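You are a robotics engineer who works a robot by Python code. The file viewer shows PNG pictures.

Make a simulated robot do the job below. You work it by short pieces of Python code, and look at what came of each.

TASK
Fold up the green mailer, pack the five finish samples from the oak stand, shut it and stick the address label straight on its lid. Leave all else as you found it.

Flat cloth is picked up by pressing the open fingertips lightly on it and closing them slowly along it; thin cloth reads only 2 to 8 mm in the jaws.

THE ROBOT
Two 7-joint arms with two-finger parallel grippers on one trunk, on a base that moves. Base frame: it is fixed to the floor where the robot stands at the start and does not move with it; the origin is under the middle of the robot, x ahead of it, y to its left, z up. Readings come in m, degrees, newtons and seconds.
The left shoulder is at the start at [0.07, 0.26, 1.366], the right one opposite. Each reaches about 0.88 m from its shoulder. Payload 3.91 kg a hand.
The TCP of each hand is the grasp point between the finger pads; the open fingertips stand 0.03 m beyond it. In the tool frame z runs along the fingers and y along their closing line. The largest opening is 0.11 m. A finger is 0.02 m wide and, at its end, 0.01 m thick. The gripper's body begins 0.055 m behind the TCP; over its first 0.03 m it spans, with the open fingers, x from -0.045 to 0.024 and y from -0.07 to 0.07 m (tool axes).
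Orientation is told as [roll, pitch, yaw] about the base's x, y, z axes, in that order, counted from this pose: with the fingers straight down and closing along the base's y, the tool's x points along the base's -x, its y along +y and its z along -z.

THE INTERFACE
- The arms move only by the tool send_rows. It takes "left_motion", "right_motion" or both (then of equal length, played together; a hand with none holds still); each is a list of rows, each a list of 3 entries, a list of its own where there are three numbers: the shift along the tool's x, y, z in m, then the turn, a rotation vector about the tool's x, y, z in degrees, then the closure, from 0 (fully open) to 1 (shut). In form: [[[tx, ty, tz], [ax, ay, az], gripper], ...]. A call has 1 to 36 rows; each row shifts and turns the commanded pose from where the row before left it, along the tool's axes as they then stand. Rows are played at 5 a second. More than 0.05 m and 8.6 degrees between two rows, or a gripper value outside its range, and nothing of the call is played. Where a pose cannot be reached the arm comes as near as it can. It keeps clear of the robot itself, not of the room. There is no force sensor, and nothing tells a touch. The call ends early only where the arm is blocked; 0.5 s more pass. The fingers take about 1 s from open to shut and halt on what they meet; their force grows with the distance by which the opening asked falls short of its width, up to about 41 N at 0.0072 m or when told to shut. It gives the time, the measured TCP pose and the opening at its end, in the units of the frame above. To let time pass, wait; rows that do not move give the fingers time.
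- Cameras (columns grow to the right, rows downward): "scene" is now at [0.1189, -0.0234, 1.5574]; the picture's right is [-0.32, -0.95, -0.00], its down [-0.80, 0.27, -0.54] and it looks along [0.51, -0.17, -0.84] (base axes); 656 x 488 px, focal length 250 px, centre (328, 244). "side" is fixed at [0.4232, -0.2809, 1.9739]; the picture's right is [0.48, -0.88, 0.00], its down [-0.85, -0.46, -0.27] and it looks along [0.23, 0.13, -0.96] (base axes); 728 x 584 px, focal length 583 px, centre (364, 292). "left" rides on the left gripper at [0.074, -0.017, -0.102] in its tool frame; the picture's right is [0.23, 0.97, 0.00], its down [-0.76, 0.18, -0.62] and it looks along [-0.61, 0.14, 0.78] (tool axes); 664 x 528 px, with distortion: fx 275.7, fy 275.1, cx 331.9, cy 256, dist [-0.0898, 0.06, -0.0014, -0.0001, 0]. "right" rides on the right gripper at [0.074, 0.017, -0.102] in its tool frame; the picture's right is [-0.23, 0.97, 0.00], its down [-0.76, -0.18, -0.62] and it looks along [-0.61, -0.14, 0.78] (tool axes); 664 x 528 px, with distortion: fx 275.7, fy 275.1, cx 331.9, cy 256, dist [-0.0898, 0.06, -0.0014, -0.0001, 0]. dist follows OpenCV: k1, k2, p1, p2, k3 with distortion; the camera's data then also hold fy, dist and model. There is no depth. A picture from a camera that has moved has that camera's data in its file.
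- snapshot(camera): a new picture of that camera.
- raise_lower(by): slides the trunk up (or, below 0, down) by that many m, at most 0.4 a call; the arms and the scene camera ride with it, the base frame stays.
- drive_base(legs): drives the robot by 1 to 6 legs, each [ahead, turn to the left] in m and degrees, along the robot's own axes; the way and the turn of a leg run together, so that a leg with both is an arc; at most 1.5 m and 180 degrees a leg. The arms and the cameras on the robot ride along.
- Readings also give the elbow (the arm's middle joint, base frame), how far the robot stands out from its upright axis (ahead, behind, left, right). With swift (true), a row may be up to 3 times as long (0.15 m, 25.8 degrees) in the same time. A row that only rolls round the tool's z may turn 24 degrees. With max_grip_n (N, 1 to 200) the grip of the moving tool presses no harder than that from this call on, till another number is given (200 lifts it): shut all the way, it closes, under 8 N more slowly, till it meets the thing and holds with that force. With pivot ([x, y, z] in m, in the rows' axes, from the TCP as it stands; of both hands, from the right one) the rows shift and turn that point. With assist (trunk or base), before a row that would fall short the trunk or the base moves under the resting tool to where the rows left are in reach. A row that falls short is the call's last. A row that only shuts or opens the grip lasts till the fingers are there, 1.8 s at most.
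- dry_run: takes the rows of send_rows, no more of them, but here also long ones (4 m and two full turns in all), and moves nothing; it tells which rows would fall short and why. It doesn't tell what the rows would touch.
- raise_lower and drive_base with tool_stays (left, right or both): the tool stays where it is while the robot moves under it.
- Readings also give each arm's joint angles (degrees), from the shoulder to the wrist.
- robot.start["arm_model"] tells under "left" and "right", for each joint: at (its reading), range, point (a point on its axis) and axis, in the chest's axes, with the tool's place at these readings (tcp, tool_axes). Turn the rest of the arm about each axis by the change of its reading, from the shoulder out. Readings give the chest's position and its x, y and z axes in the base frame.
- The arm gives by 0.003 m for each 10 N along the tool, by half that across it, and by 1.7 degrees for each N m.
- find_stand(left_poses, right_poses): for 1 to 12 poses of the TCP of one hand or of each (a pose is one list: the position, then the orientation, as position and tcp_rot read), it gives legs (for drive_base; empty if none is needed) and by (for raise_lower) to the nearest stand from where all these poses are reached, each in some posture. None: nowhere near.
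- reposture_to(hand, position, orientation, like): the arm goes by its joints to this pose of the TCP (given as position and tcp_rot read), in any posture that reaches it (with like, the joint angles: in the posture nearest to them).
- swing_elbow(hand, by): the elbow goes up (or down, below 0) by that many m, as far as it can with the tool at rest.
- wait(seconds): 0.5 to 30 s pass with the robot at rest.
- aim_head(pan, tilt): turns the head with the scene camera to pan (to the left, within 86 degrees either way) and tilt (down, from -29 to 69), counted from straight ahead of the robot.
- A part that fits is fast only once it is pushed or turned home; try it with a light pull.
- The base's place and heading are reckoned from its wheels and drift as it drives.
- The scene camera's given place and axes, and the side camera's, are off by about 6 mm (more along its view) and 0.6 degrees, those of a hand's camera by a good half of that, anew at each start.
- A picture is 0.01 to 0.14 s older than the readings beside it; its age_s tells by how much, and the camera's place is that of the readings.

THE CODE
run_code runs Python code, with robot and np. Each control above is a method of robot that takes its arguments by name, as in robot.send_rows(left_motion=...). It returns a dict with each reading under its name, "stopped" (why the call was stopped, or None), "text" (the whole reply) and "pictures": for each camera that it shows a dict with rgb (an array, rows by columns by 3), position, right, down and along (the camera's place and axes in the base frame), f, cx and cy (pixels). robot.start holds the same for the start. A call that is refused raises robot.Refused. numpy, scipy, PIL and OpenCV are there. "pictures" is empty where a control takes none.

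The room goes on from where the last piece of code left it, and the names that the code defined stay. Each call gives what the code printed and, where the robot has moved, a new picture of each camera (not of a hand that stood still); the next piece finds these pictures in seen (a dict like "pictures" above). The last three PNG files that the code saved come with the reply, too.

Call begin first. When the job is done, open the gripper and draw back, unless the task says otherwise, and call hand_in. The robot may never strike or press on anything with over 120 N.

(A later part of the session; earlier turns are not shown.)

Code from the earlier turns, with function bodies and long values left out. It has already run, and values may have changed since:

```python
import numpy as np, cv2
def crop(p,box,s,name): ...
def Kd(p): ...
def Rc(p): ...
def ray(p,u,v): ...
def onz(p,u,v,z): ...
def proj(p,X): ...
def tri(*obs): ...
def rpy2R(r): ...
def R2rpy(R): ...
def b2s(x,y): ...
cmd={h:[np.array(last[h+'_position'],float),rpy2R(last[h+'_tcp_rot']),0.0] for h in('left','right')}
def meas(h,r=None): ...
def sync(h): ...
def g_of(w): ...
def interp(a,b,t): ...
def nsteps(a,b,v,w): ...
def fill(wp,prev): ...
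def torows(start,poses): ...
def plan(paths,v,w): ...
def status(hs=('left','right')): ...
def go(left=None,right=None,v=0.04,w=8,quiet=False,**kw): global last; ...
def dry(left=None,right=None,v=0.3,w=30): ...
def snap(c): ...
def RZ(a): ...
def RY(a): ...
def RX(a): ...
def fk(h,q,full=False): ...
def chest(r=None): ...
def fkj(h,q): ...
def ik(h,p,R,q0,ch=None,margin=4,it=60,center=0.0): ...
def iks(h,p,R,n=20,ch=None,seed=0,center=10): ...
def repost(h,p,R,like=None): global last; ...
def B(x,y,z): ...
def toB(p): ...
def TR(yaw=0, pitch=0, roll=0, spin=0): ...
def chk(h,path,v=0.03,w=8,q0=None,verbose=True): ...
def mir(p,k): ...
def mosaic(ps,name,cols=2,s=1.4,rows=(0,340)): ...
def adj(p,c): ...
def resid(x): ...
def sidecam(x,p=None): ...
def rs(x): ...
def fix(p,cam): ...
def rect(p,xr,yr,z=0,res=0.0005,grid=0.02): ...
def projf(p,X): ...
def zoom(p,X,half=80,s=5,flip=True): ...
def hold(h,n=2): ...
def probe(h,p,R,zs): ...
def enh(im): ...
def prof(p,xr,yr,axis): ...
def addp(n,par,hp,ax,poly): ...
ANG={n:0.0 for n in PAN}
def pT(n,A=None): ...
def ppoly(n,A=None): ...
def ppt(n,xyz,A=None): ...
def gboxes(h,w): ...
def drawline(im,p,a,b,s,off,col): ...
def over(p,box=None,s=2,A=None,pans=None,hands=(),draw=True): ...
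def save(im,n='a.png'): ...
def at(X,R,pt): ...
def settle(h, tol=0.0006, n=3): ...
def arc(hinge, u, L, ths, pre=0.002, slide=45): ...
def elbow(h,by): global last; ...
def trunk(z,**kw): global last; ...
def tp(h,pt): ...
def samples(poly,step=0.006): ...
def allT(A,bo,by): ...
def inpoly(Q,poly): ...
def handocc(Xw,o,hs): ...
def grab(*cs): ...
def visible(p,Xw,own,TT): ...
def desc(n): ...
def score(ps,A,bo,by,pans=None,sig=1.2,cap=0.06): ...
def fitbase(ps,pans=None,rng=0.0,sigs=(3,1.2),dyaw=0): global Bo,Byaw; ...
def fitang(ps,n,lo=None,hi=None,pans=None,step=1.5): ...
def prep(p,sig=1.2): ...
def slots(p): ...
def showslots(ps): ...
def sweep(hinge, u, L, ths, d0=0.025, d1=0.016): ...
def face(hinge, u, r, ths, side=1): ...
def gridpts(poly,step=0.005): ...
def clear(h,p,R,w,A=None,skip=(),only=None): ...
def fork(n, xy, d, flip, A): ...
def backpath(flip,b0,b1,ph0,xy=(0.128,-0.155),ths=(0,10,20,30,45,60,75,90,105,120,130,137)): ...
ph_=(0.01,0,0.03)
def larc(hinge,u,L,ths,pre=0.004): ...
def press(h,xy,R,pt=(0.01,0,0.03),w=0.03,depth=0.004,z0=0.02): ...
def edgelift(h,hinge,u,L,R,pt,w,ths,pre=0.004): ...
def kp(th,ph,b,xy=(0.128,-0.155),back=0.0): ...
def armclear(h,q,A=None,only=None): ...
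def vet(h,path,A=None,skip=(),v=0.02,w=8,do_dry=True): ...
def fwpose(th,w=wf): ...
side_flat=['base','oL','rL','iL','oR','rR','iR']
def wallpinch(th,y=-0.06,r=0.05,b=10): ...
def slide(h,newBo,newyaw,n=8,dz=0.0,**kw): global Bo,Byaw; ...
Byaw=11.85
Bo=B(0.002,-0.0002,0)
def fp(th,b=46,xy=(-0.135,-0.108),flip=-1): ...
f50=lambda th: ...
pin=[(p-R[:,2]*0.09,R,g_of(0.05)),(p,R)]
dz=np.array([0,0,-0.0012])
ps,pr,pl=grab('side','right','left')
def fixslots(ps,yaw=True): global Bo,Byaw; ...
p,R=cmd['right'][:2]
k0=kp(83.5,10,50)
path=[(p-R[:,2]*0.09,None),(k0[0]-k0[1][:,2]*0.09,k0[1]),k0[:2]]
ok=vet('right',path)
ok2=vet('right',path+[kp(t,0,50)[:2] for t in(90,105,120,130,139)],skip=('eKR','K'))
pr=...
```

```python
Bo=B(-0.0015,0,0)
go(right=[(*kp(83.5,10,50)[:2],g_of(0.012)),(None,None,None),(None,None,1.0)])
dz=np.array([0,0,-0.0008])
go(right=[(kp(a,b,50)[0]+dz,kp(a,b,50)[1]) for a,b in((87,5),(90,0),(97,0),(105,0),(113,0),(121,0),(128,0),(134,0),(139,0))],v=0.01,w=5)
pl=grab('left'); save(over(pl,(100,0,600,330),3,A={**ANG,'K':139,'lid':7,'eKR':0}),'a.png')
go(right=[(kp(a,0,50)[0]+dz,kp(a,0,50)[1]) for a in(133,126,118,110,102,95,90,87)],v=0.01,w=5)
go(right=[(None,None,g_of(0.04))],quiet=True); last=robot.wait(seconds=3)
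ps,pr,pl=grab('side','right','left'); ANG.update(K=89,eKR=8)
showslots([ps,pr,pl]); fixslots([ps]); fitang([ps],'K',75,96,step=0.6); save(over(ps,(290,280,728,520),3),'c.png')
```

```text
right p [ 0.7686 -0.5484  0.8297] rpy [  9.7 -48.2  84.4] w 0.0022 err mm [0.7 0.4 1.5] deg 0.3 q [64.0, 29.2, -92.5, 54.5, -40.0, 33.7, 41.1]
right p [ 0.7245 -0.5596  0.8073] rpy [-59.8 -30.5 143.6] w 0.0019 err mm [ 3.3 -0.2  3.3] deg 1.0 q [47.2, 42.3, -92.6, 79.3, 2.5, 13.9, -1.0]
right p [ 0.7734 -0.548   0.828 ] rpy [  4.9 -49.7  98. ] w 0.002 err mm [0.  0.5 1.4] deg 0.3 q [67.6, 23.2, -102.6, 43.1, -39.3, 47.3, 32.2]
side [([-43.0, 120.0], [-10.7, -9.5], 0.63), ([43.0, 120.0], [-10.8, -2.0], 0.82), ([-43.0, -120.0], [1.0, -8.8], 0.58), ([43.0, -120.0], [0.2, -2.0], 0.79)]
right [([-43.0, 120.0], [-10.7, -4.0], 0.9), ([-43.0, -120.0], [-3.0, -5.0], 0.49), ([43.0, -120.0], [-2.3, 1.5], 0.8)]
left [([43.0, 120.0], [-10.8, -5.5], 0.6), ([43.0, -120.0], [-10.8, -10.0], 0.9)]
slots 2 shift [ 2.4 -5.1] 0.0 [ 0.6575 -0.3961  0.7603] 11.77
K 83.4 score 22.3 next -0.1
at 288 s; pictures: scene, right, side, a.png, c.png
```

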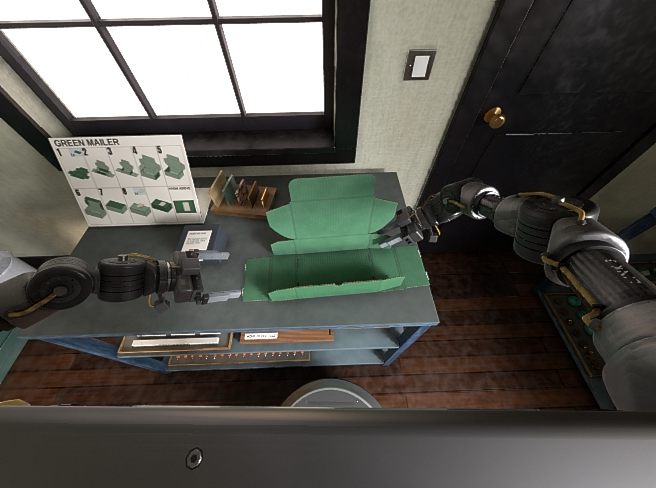

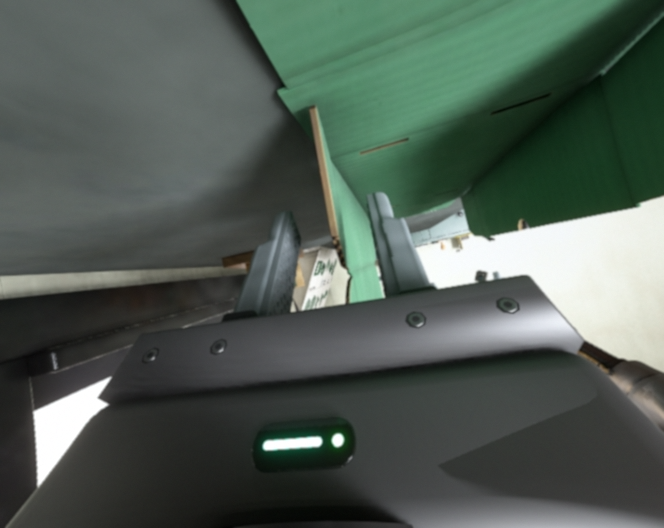

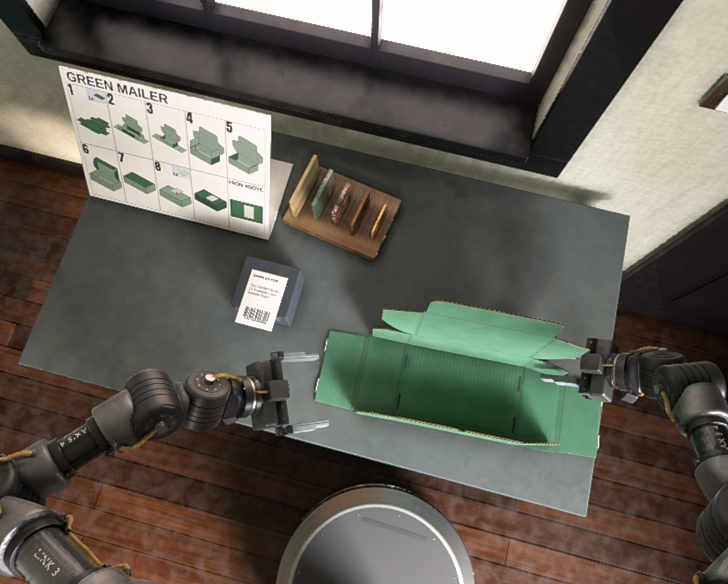

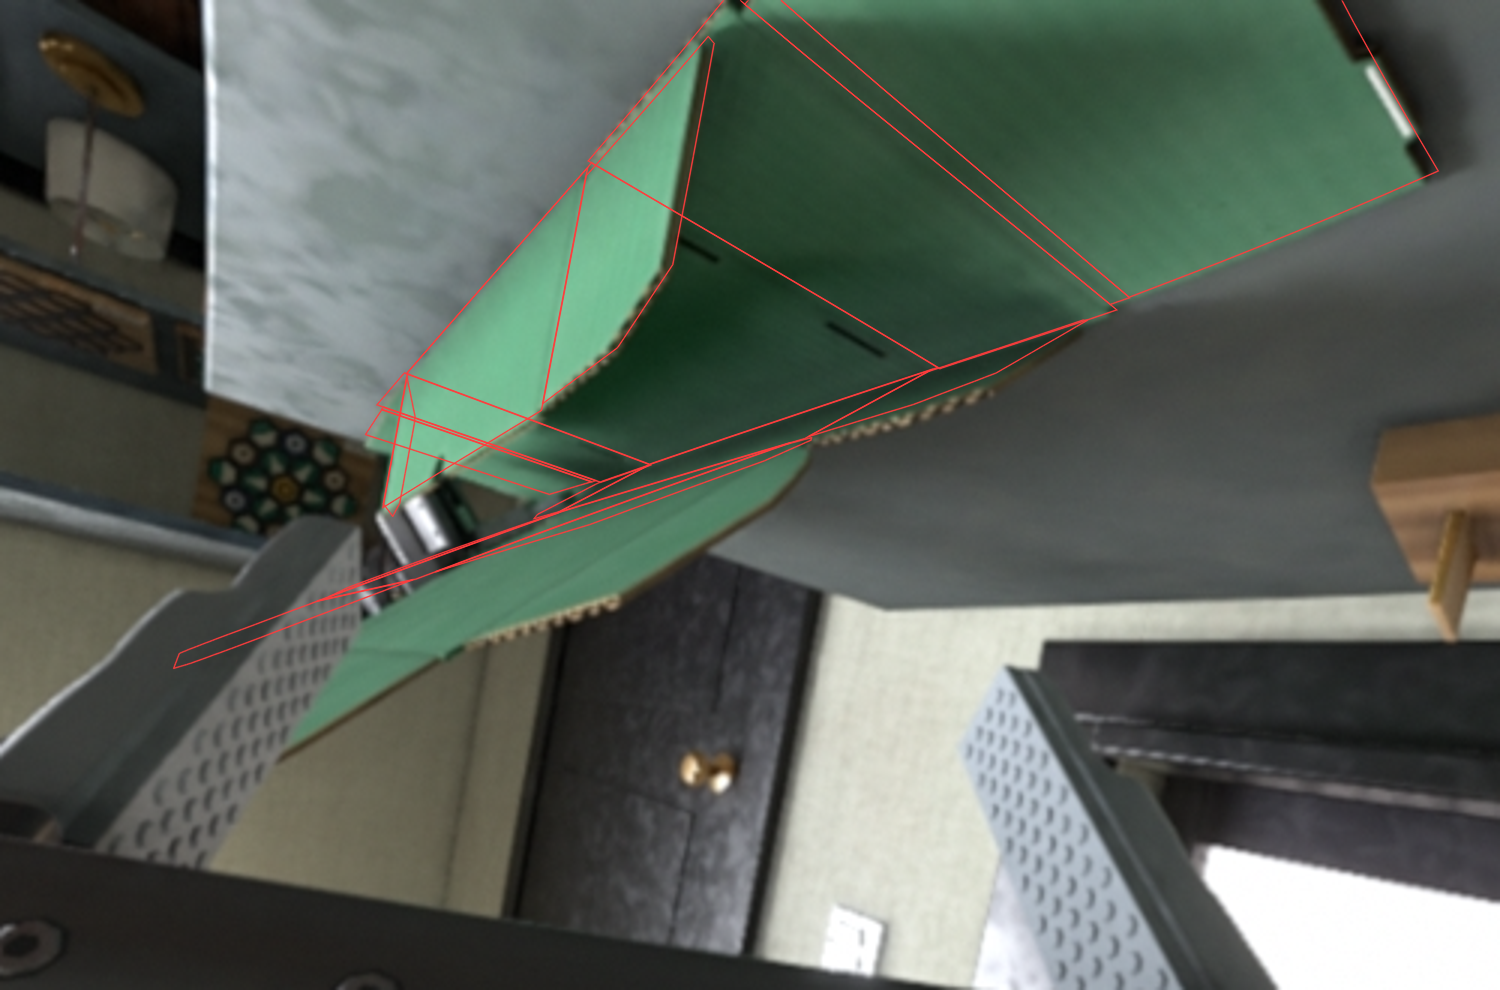

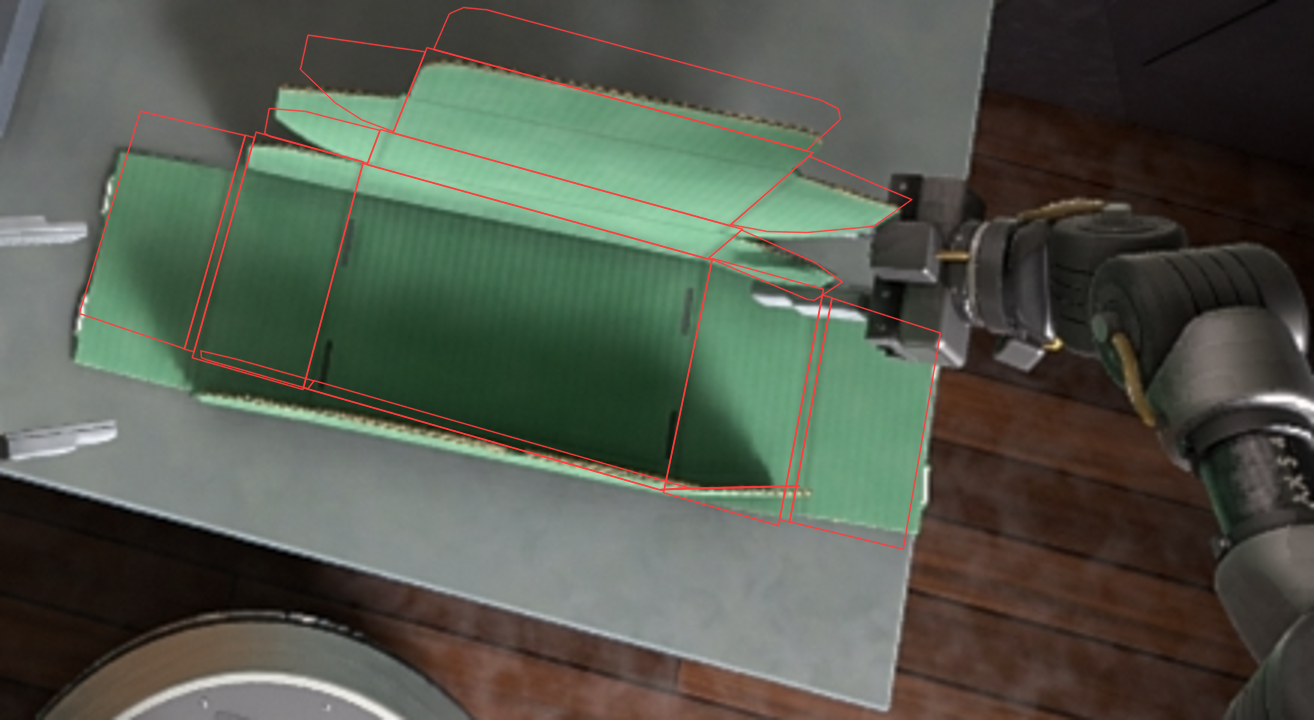

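```python
p,R=cmd['right'][:2]; go(right=[(p-R[:,2]*0.09,None,0.0)],v=0.02,quiet=True)
Byaw+=4; Bo=B(-0.012,-0.002,0); ANG['K']=87
ps,pr,pl=grab('side','right','left')
fitbase([ps],pans=side_flat,rng=0.006,dyaw=2,sigs=(2,1)); fixslots([ps]); showslots([ps,pr]); fitang([ps],'K',75,96,step=0.6); fitang([pl],'F',80,100,pans=['F','eFL'],step=0.6);fitang([pl],'K',75,96,step=0.6); save(over(ps,(290,280,728,520),3),'c.png');save(over(pr,(100,0,600,330),3),'b.png')
```

```text
base moved mm [ 5.6 -1.9] deg 0.1 -> [ 0.6524 -0.4015  0.7603] 15.87
slots 4 shift [-2.8  4.2] 0.35 [ 0.6486 -0.3982  0.7603] 16.21
side [([-43.0, 120.0], [-1.5, -0.2], 0.6), ([43.0, 120.0], [-2.0, -0.2], 0.79), ([-43.0, -120.0], [-1.5, -0.3], 0.55), ([43.0, -120.0], [-2.0, -0.5], 0.77)]
right [([-43.0, 120.0], [-10.7, 0.8], 0.93), ([43.0, 120.0], [-10.8, 1.3], 0.92), ([-43.0, -120.0], [-2.3, 0.5], 0.49), ([43.0, -120.0], [-2.5, 0.0], 0.78)]
K 87.0 score 108.9 next 38.0
F 88.2 score 55.9 next 26.1
K 88.3 score 65.8 next -11.9
at 289 s; pictures: scene, right, side, c.png, b.png
```

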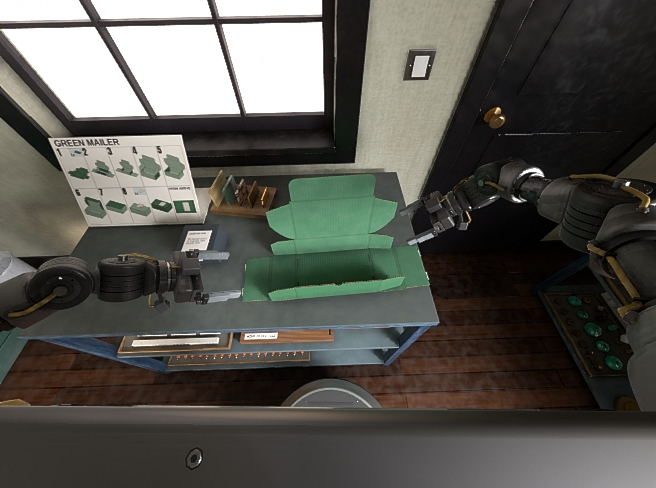

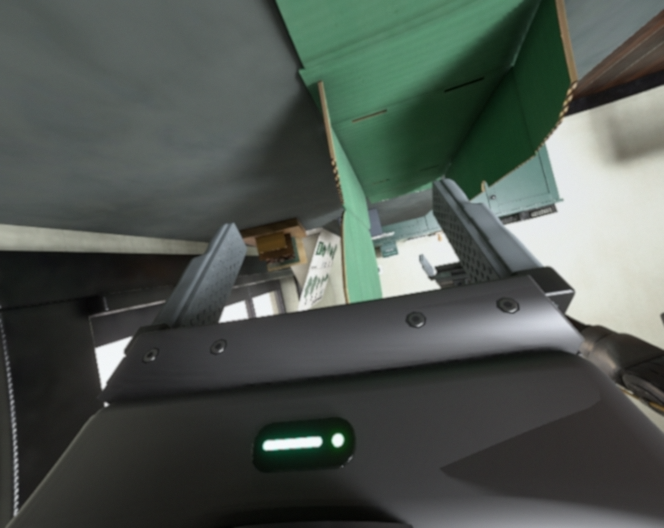

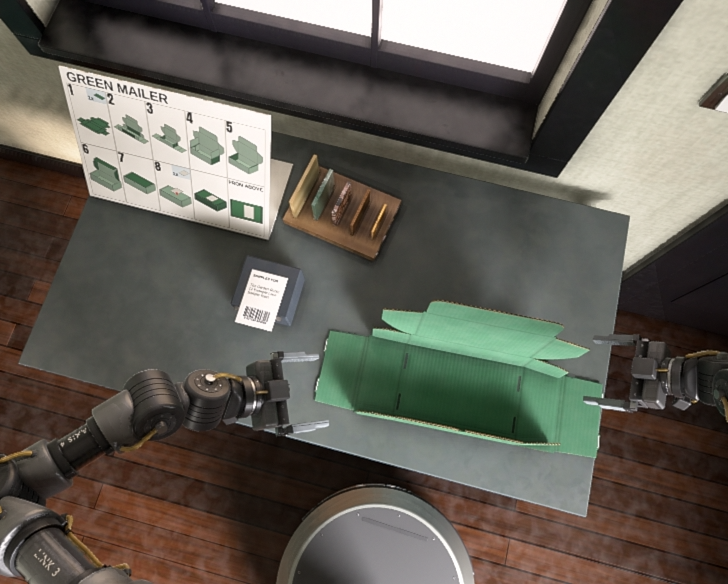

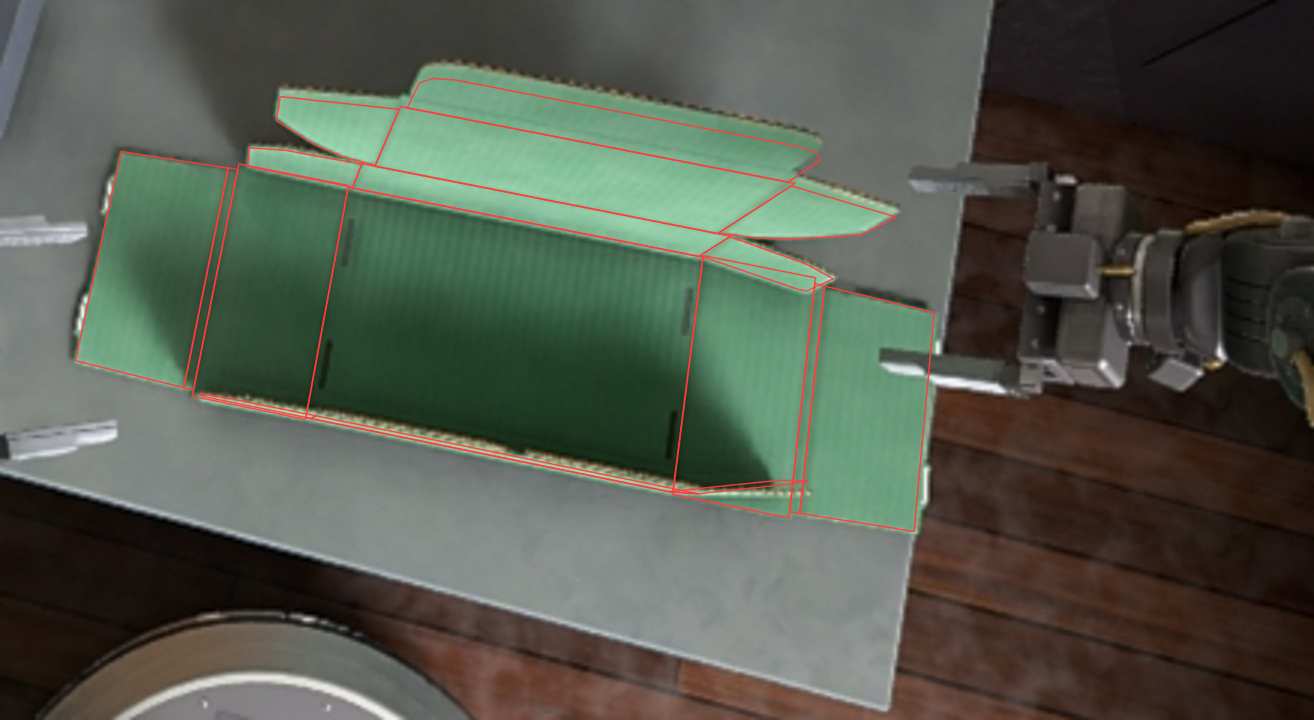

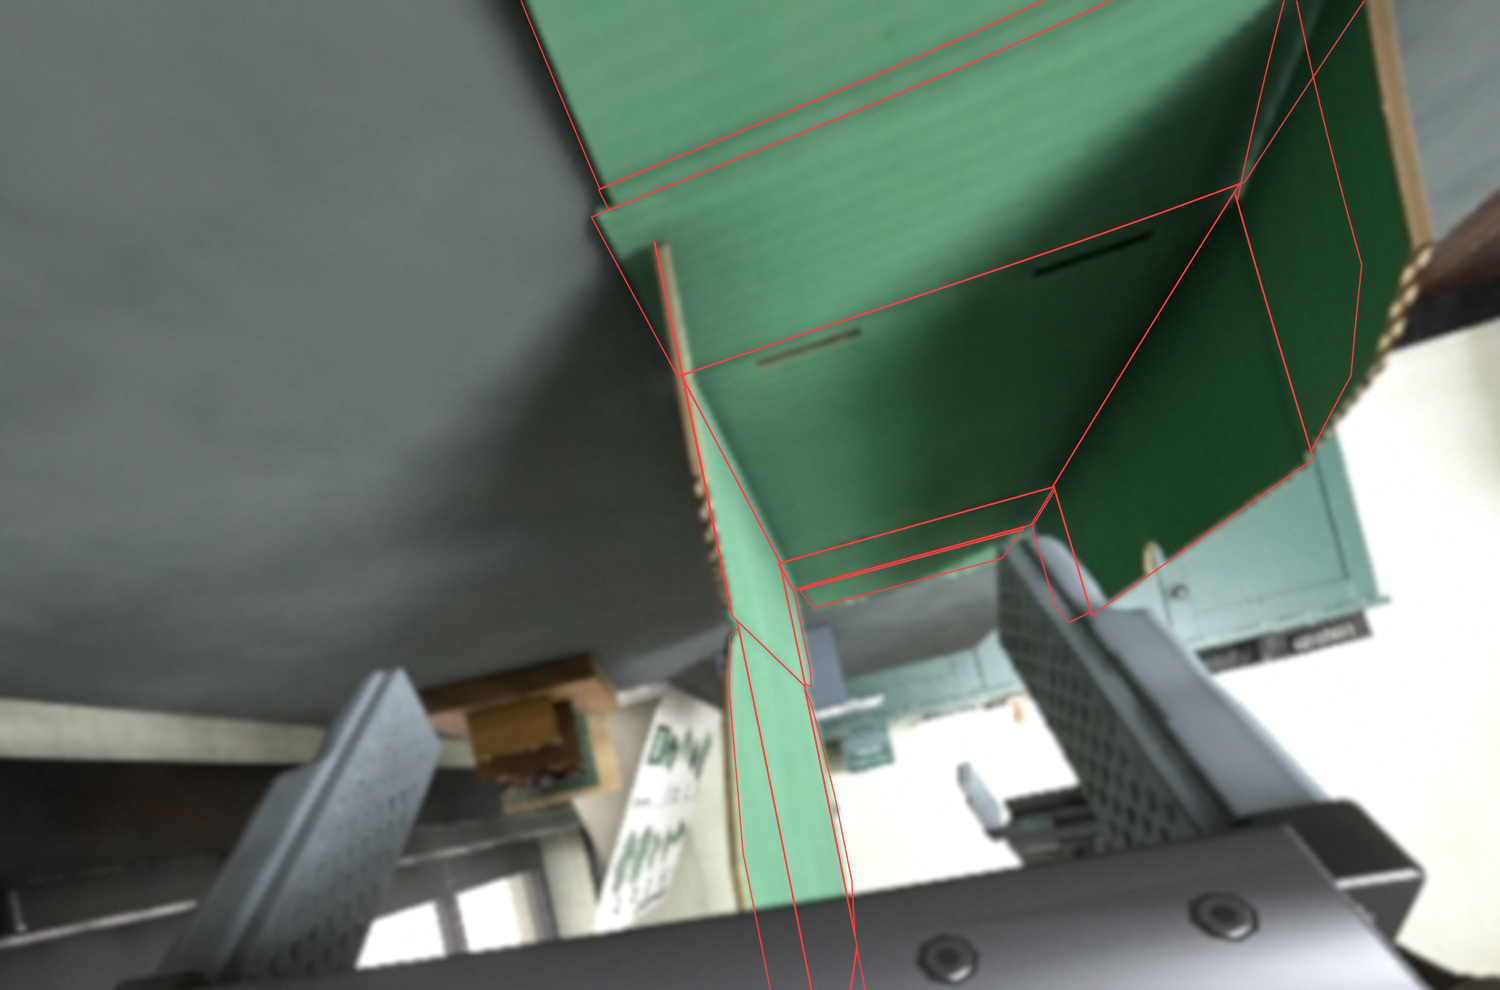

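```python
Bo=B(-0.001,0,0); ANG.update(K=87,F=89,eFR=10,eKR=8)
trunk(1.34)
Rh=TR(pitch=12,yaw=-10)
Lp=[(B(-0.06,0.12,0.19),TR(pitch=30,yaw=-30),g_of(0.08)),(at(B(0.0,0.055,0.11),Rh,ph_),Rh),(at(B(0.0,0.055,0.03),Rh,ph_),Rh)]
ok=vet('left',Lp)
if ok: go(left=Lp,v=0.03); press('left',(0.0,0.055),Rh,w=0.08)
def earpose(which,ph,R,r=0.056,z=0.036,off=0.0):
    # closed fingertip touching the ear's outer face
    n_='e'+which; sx=1 if which[0]=='K' else -1; g=1 if which[1]=='L' else -1
    Rp,t=allT({**ANG,n_:ph},Bo,Byaw)[n_]; Xc=Rp@np.array([sx*(0.0813+z),g*(0.1232+r),0.0])+t; nrm=-Rp[:,2]
    C=np.array([[x,y,0.03] for x in(-.01,.01) for y in(-.008,.008)])@R.T; c=R@np.array([-0.008,0,0.03])
    sup=((c-C)@nrm).max(); return Xc+nrm*(sup+off)-c,R
Re=TR(roll=48,spin=90)
def earpath(which,R,p0,p1=132):
    phs=list(np.arange(p0,p1-5,12))+[p1]
    return [earpose(which,p0,R,off=0.012)]+[earpose(which,a,R) for a in phs],[earpose(which,a,R) for a in(120,105,90)]+[earpose(which,78,R,off=0.008)]
for which,p0 in(('KR',8),('FR',10)):
    f,b=earpath(which,Re,p0); phs=[p0]+list(np.arange(p0,127,12))+[132]
    print(which,min(clear('right',p,R,0,{**ANG,'e'+which:a},skip=('e'+which,))[0]+(a,) for (p,R),a in zip(f,phs)))
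f,b=earpath('KR',Re,8)
app=[(f[0][0]-Re[:,2]*0.08,Re,1.0),(None,None,None),f[0]]
vet('right',app); vet('right',app+f,skip=('eKR',))
```

```text
None [0.1367, -0.4827, 1.3416]
left n 19 ik 0.0 [ 60.   6. -94.  71. -65. -36. 144.] clear (27.5, 'base', 'tip+', 18) arm (44, 'tuck', 'j5', 18)
every row is in reach
left p [ 0.6368 -0.3459  0.8227] rpy [  0.  -12.1   5.9] w 0.0797 err mm [ 1.  -0.6  1. ] deg 0.3 q [61.3, 5.7, -95.2, 70.9, -64.5, -34.2, 144.2]
press left [0.0008 0.0535 0.0015]
KR (-11.3, 'dR', 'body', 132)
FR (21.3, 'oR', 'tip-', 10)
right n 10 ik 0.0984 [  64.   18. -128.   30.   -0.   59.   55.] clear (7.0, 'eKR', 'fing+', 9) arm (101, 'dR', 'j6', 9)
right hand would fall short: row 2, 4, 5 (row 2: the arm is stretched; short by 0.009 m and 1.0 degrees; the last pose is in reach with the trunk moved by -0.15 m; with assist the robot looks for a place from which the rows are in reach)
right n 22 ik 0.0984 [  61.   20. -108.   48.  -26.   40.   35.] clear (-11.3, 'dR', 'body', 21) arm (28, 'dR', 'j6', 21)
right hand would fall short: row 2, 4, 5 (row 2: the arm is stretched; short by 0.009 m and 1.0 degrees; another posture of the arm reaches the last pose; with assist the robot looks for a place from which the rows are in reach)
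at 295 s; pictures: scene, right, left, side
```

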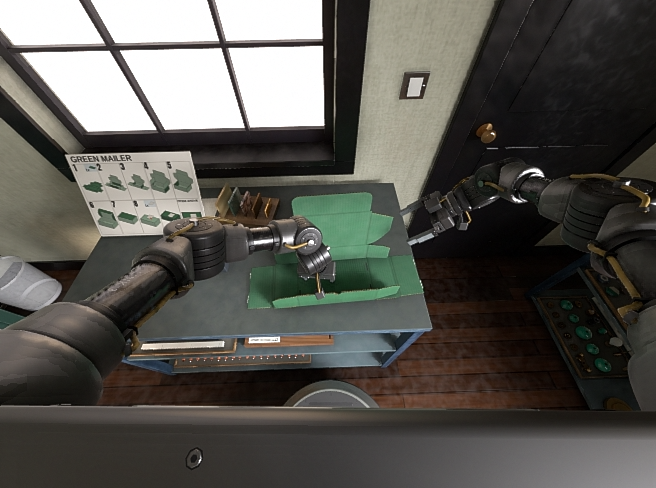

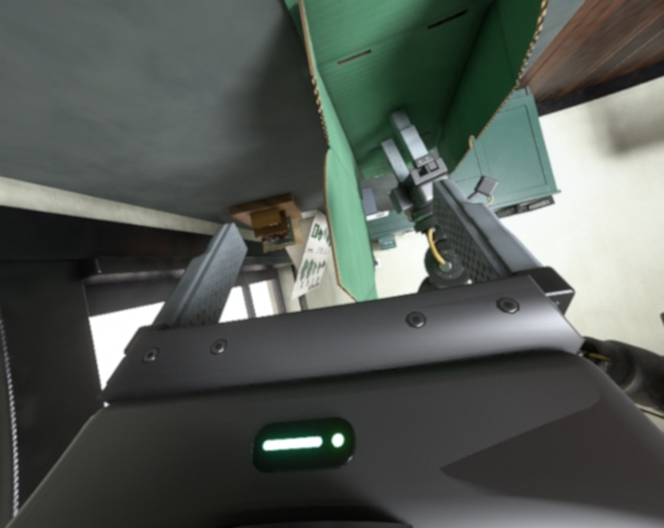

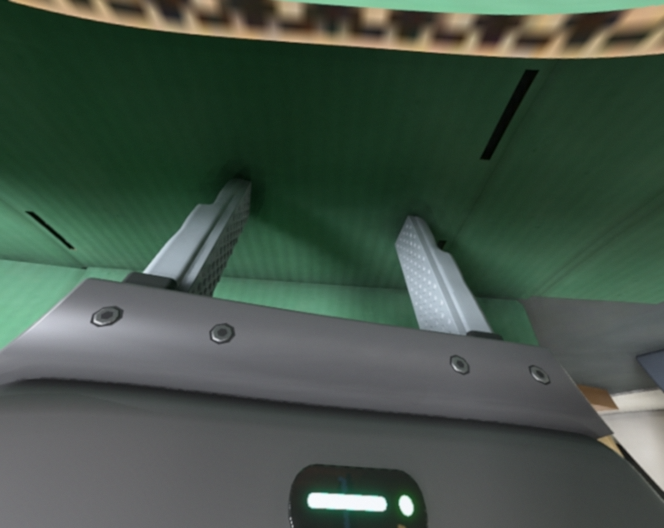

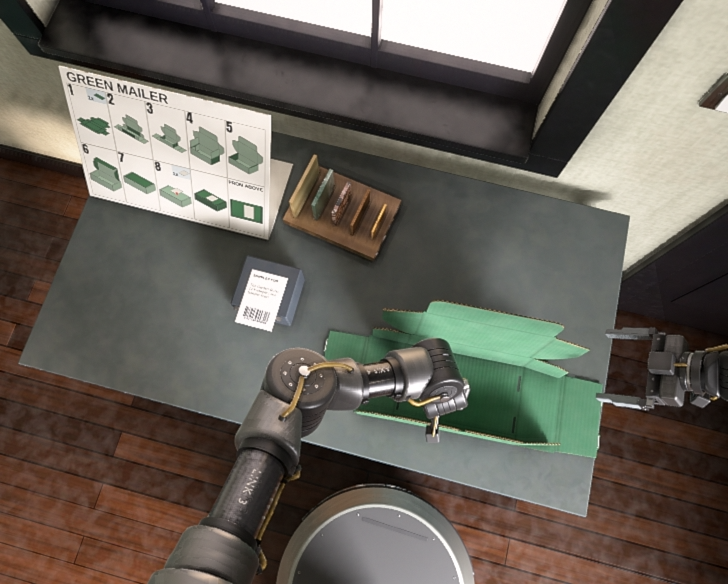

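```python
def trunk(z,stay=None):
    global last
    by=z-last['chest position'][2]; by=min(by,last['trunk travel left (down, up)'][1]-0.001)
    last=robot.raise_lower(by=float(by),**({'tool_stays':stay} if stay else {}))
    for h in('left','right'):
        if stay not in(h,'both'): sync(h)
    print(last['stopped'],last['chest position'])
trunk(1.28,'left'); status(['left']); print(tp('left',ph_))
def earR(which,ph):
    g=-1 if which[1]=='L' else 1
    yw=-24*np.clip((ph-25)/75,0,1) if which[0]=='K' else -10*np.clip((ph-25)/50,0,1)
    return TR(yaw=g*yw,roll=g*48,spin=g*90)
def earpath(which,p0,p1=132):
    phs=list(np.arange(p0,p1-5,12))+[p1]; E=lambda a,off=0:earpose(which,a,earR(which,a),off=off)
    f=[E(p0,0.012)]+[E(a) for a in phs]
    print(which,min(clear('right' if which[1]=='R' else 'left',p,R,0,{**ANG,'e'+which:a},skip=('e'+which,))[0]+(a,) for (p,R),a in zip(f,[p0]+phs)))
    return f,[E(a) for a in(120,105,90)]+[E(78,0.008)]
f,b=earpath('KR',8); earpath('FR',10)
app=[(f[0][0]-f[0][1][:,2]*0.07,f[0][1],1.0),(None,None,None),f[0]]
vet('right',app); vet('right',app+f,skip=('eKR',))
```

```text
None [0.1358, -0.4842, 1.2826]
left p [ 0.6361 -0.3471  0.7946] rpy [  0.1 -12.1   6. ] w 0.0797 err mm [ 0.3 -1.8  4.4] deg 0.2 q [64.0, 6.4, -94.4, 75.7, -69.4, -33.8, 149.6]
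[-0.0001  0.0532  0.0029]
KR (6.0, 'eFR', 'body', np.int64(104))
FR (21.3, 'oR', 'tip-', 10)
right n 7 ik 0.0 [  67.   15. -119.   23.  -26.   65.   35.] clear (7.0, 'eKR', 'fing+', 6) arm (98, 'dR', 'j5', 6)
every row is in reach
right n 19 ik 0.0 [ 51.  35. -80.  81. -31.   2.  47.] clear (6.0, 'eFR', 'body', 16) arm (68, 'eFR', 'j6', 18)
every row is in reach
at 297 s; pictures: scene, right, side
```

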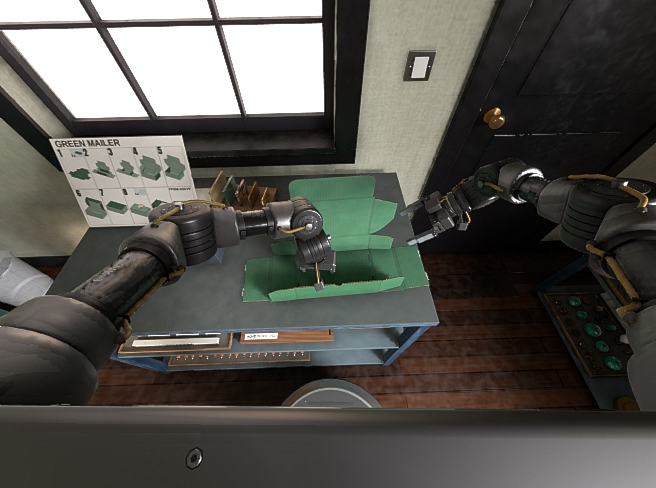

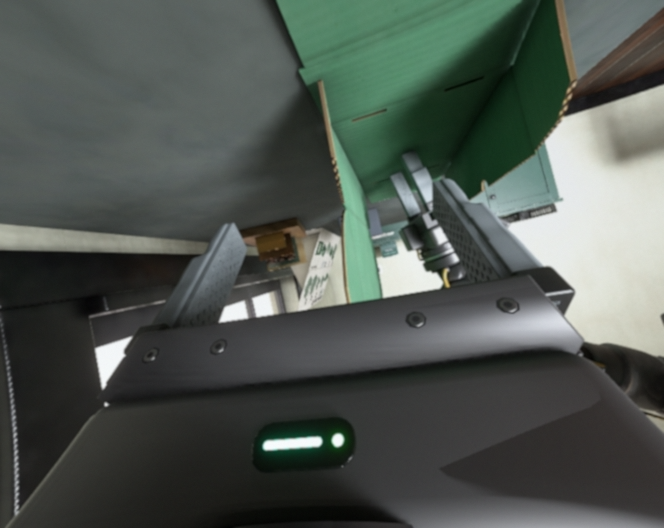

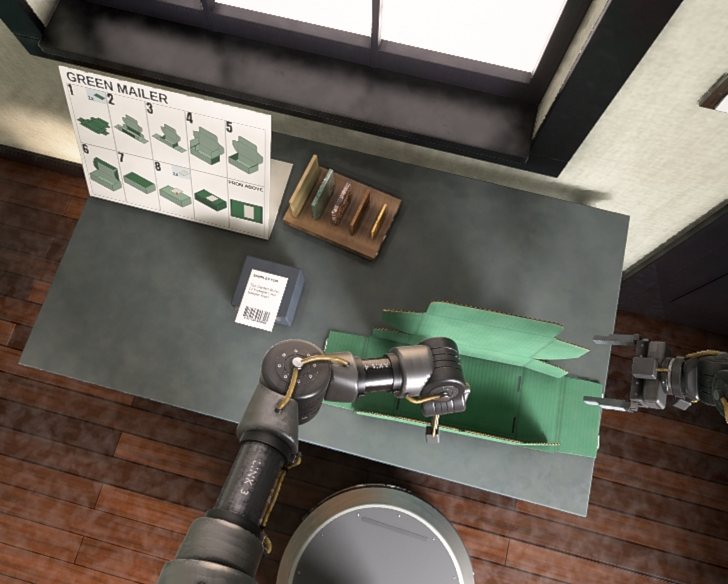

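```python
go(right=app,v=0.025,quiet=True); go(right=f,v=0.015); pr=grab('right'); i0=over(pr,(130,0,560,330),2,A={**ANG,'eKR':132})
go(right=b,v=0.02,quiet=True); p,R=cmd['right'][:2]; go(right=[(p-R[:,2]*0.05,None)],quiet=True)
pr,ps,pl=grab('right','side','left'); showslots([pr,ps,pl]); fitang([pr,ps],'eKR',60,100); fitang([ps],'K',75,96,step=0.6)
save(np.hstack([i0,over(pr,(130,0,560,330),2)]))
f,b=earpath('FR',10)
app=[(B(-0.03,-0.27,0.13),f[0][1]),(f[0][0]-f[0][1][:,2]*0.07,f[0][1],1.0),f[0]]
ok=vet('right',app) and vet('right',app+f,skip=('eFR',))
```

```text
right p [ 0.706  -0.5043  0.8133] rpy [ -0.2 -47.7  82.7] w 0.0 err mm [ 0.4 -3.3 -0.7] deg 0.5 q [51.2, 35.1, -80.2, 80.9, -32.1, 2.8, 47.0]
right [([-43.0, 120.0], [-10.7, 5.5], 0.95), ([-43.0, -120.0], [-1.8, 2.7], 0.45), ([43.0, -120.0], [-10.8, -4.0], 0.83)]
side [([-43.0, 120.0], [-10.0, 0.0], 0.73), ([43.0, 120.0], [-10.8, 10.0], 0.58), ([-43.0, -120.0], [-0.8, 0.0], 0.56), ([43.0, -120.0], [-0.3, -0.3], 0.6)]
left [([-43.0, 120.0], [-0.5, -0.7], 0.22), ([43.0, -120.0], [-0.5, -1.8], 0.38)]
eKR 88.9 score 22.2 next 8.3
K 90.6 score 92.0 next -2.4
FR (20.5, 'eKR', 'fing-', np.int64(106))
right n 13 ik 0.0 [ 51.  49. -84.  87. -43.  21.  25.] clear (8.3, 'eFR', 'fing-', 12) arm (113, 'table', 'j6', 12)
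every row is in reach
right n 25 ik 0.0 [ 48.  39. -77.  87. -40.   7.  37.] clear (-3.1, 'eFR', 'body', 24) arm (68, 'eFR', 'j6', 24)
every row is in reach
at 304 s; pictures: scene, right, side, a.png
```

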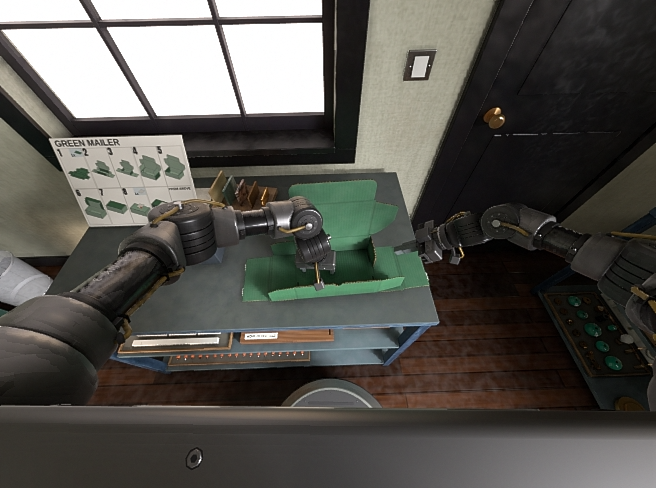

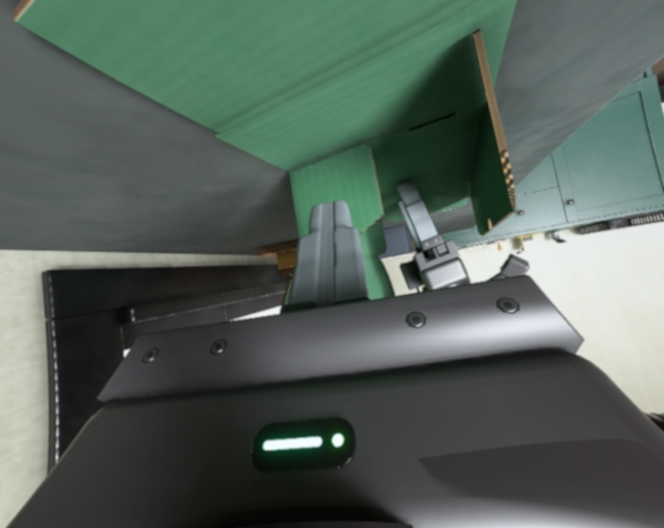

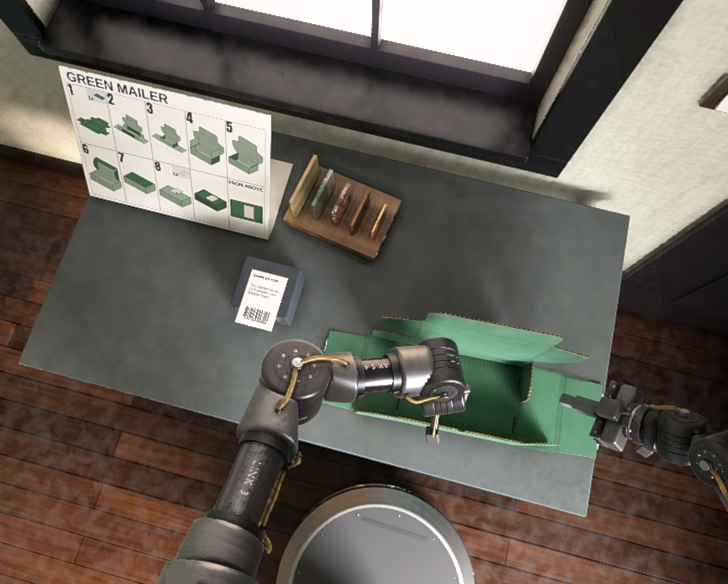

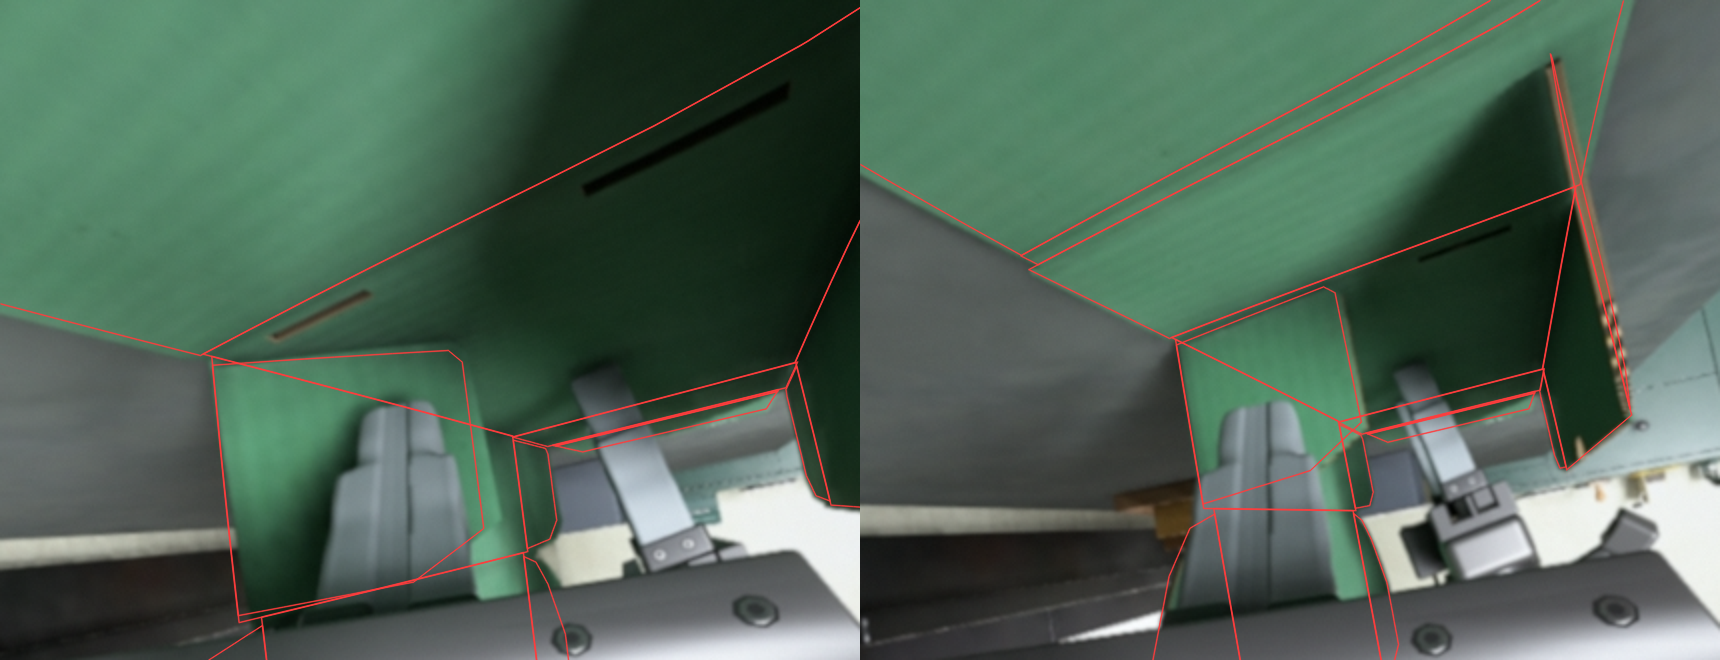

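```python
go(right=app,v=0.025,quiet=True); go(right=f,v=0.015)
go(right=b,v=0.02,quiet=True); p,R=cmd['right'][:2]
path=[(p-R[:,2]*0.06,None),(B(-0.03,-0.19,0.14),TR(roll=15,pitch=10,spin=90),0.0)]; ANG['eFR']=85
if vet('right',path): go(right=path,v=0.03,quiet=True)
pr,ps,pl=grab('right','side','left'); showslots([pr,ps,pl]); fitang([pr,ps],'eKR',60,100);fitang([pr,ps],'eFR',60,100); fitang([ps],'K',75,96,step=0.6);fitang([pr],'F',75,96,step=0.6)
save(over(pr,(100,0,600,330),3)); save(over(ps,(430,280,650,480),5),'c.png')
```

```text
right p [ 0.6403 -0.5265  0.8138] rpy [  0.3 -47.7  96.3] w 0.0 err mm [-2.6 -2.5  1.3] deg 0.5 q [51.4, 39.5, -83.6, 87.8, -36.4, 8.4, 39.5]
right n 8 ik 0.0 [ 73.  40. -90. 105. -64. -15.  51.] clear (29.1, 'eFR', 'tip+', 0) arm (124, 'dR', 'j6', 6)
every row is in reach
right []
side [([-43.0, 120.0], [-9.8, 0.0], 0.7), ([43.0, 120.0], [-10.8, 10.0], 0.59), ([-43.0, -120.0], [-1.3, 0.0], 0.77), ([43.0, -120.0], [9.5, -0.3], 0.6)]
left [([-43.0, 120.0], [-0.8, -0.7], 0.19), ([43.0, -120.0], [-0.5, -1.5], 0.36)]
eKR 87.4 score 35.9 next 16.1
eFR 87.4 score 39.5 next 15.6
K 90.6 score 92.3 next -1.2
F 89.8 score 35.7 next 14.1
at 312 s; pictures: scene, right, side, a.png, c.png
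```

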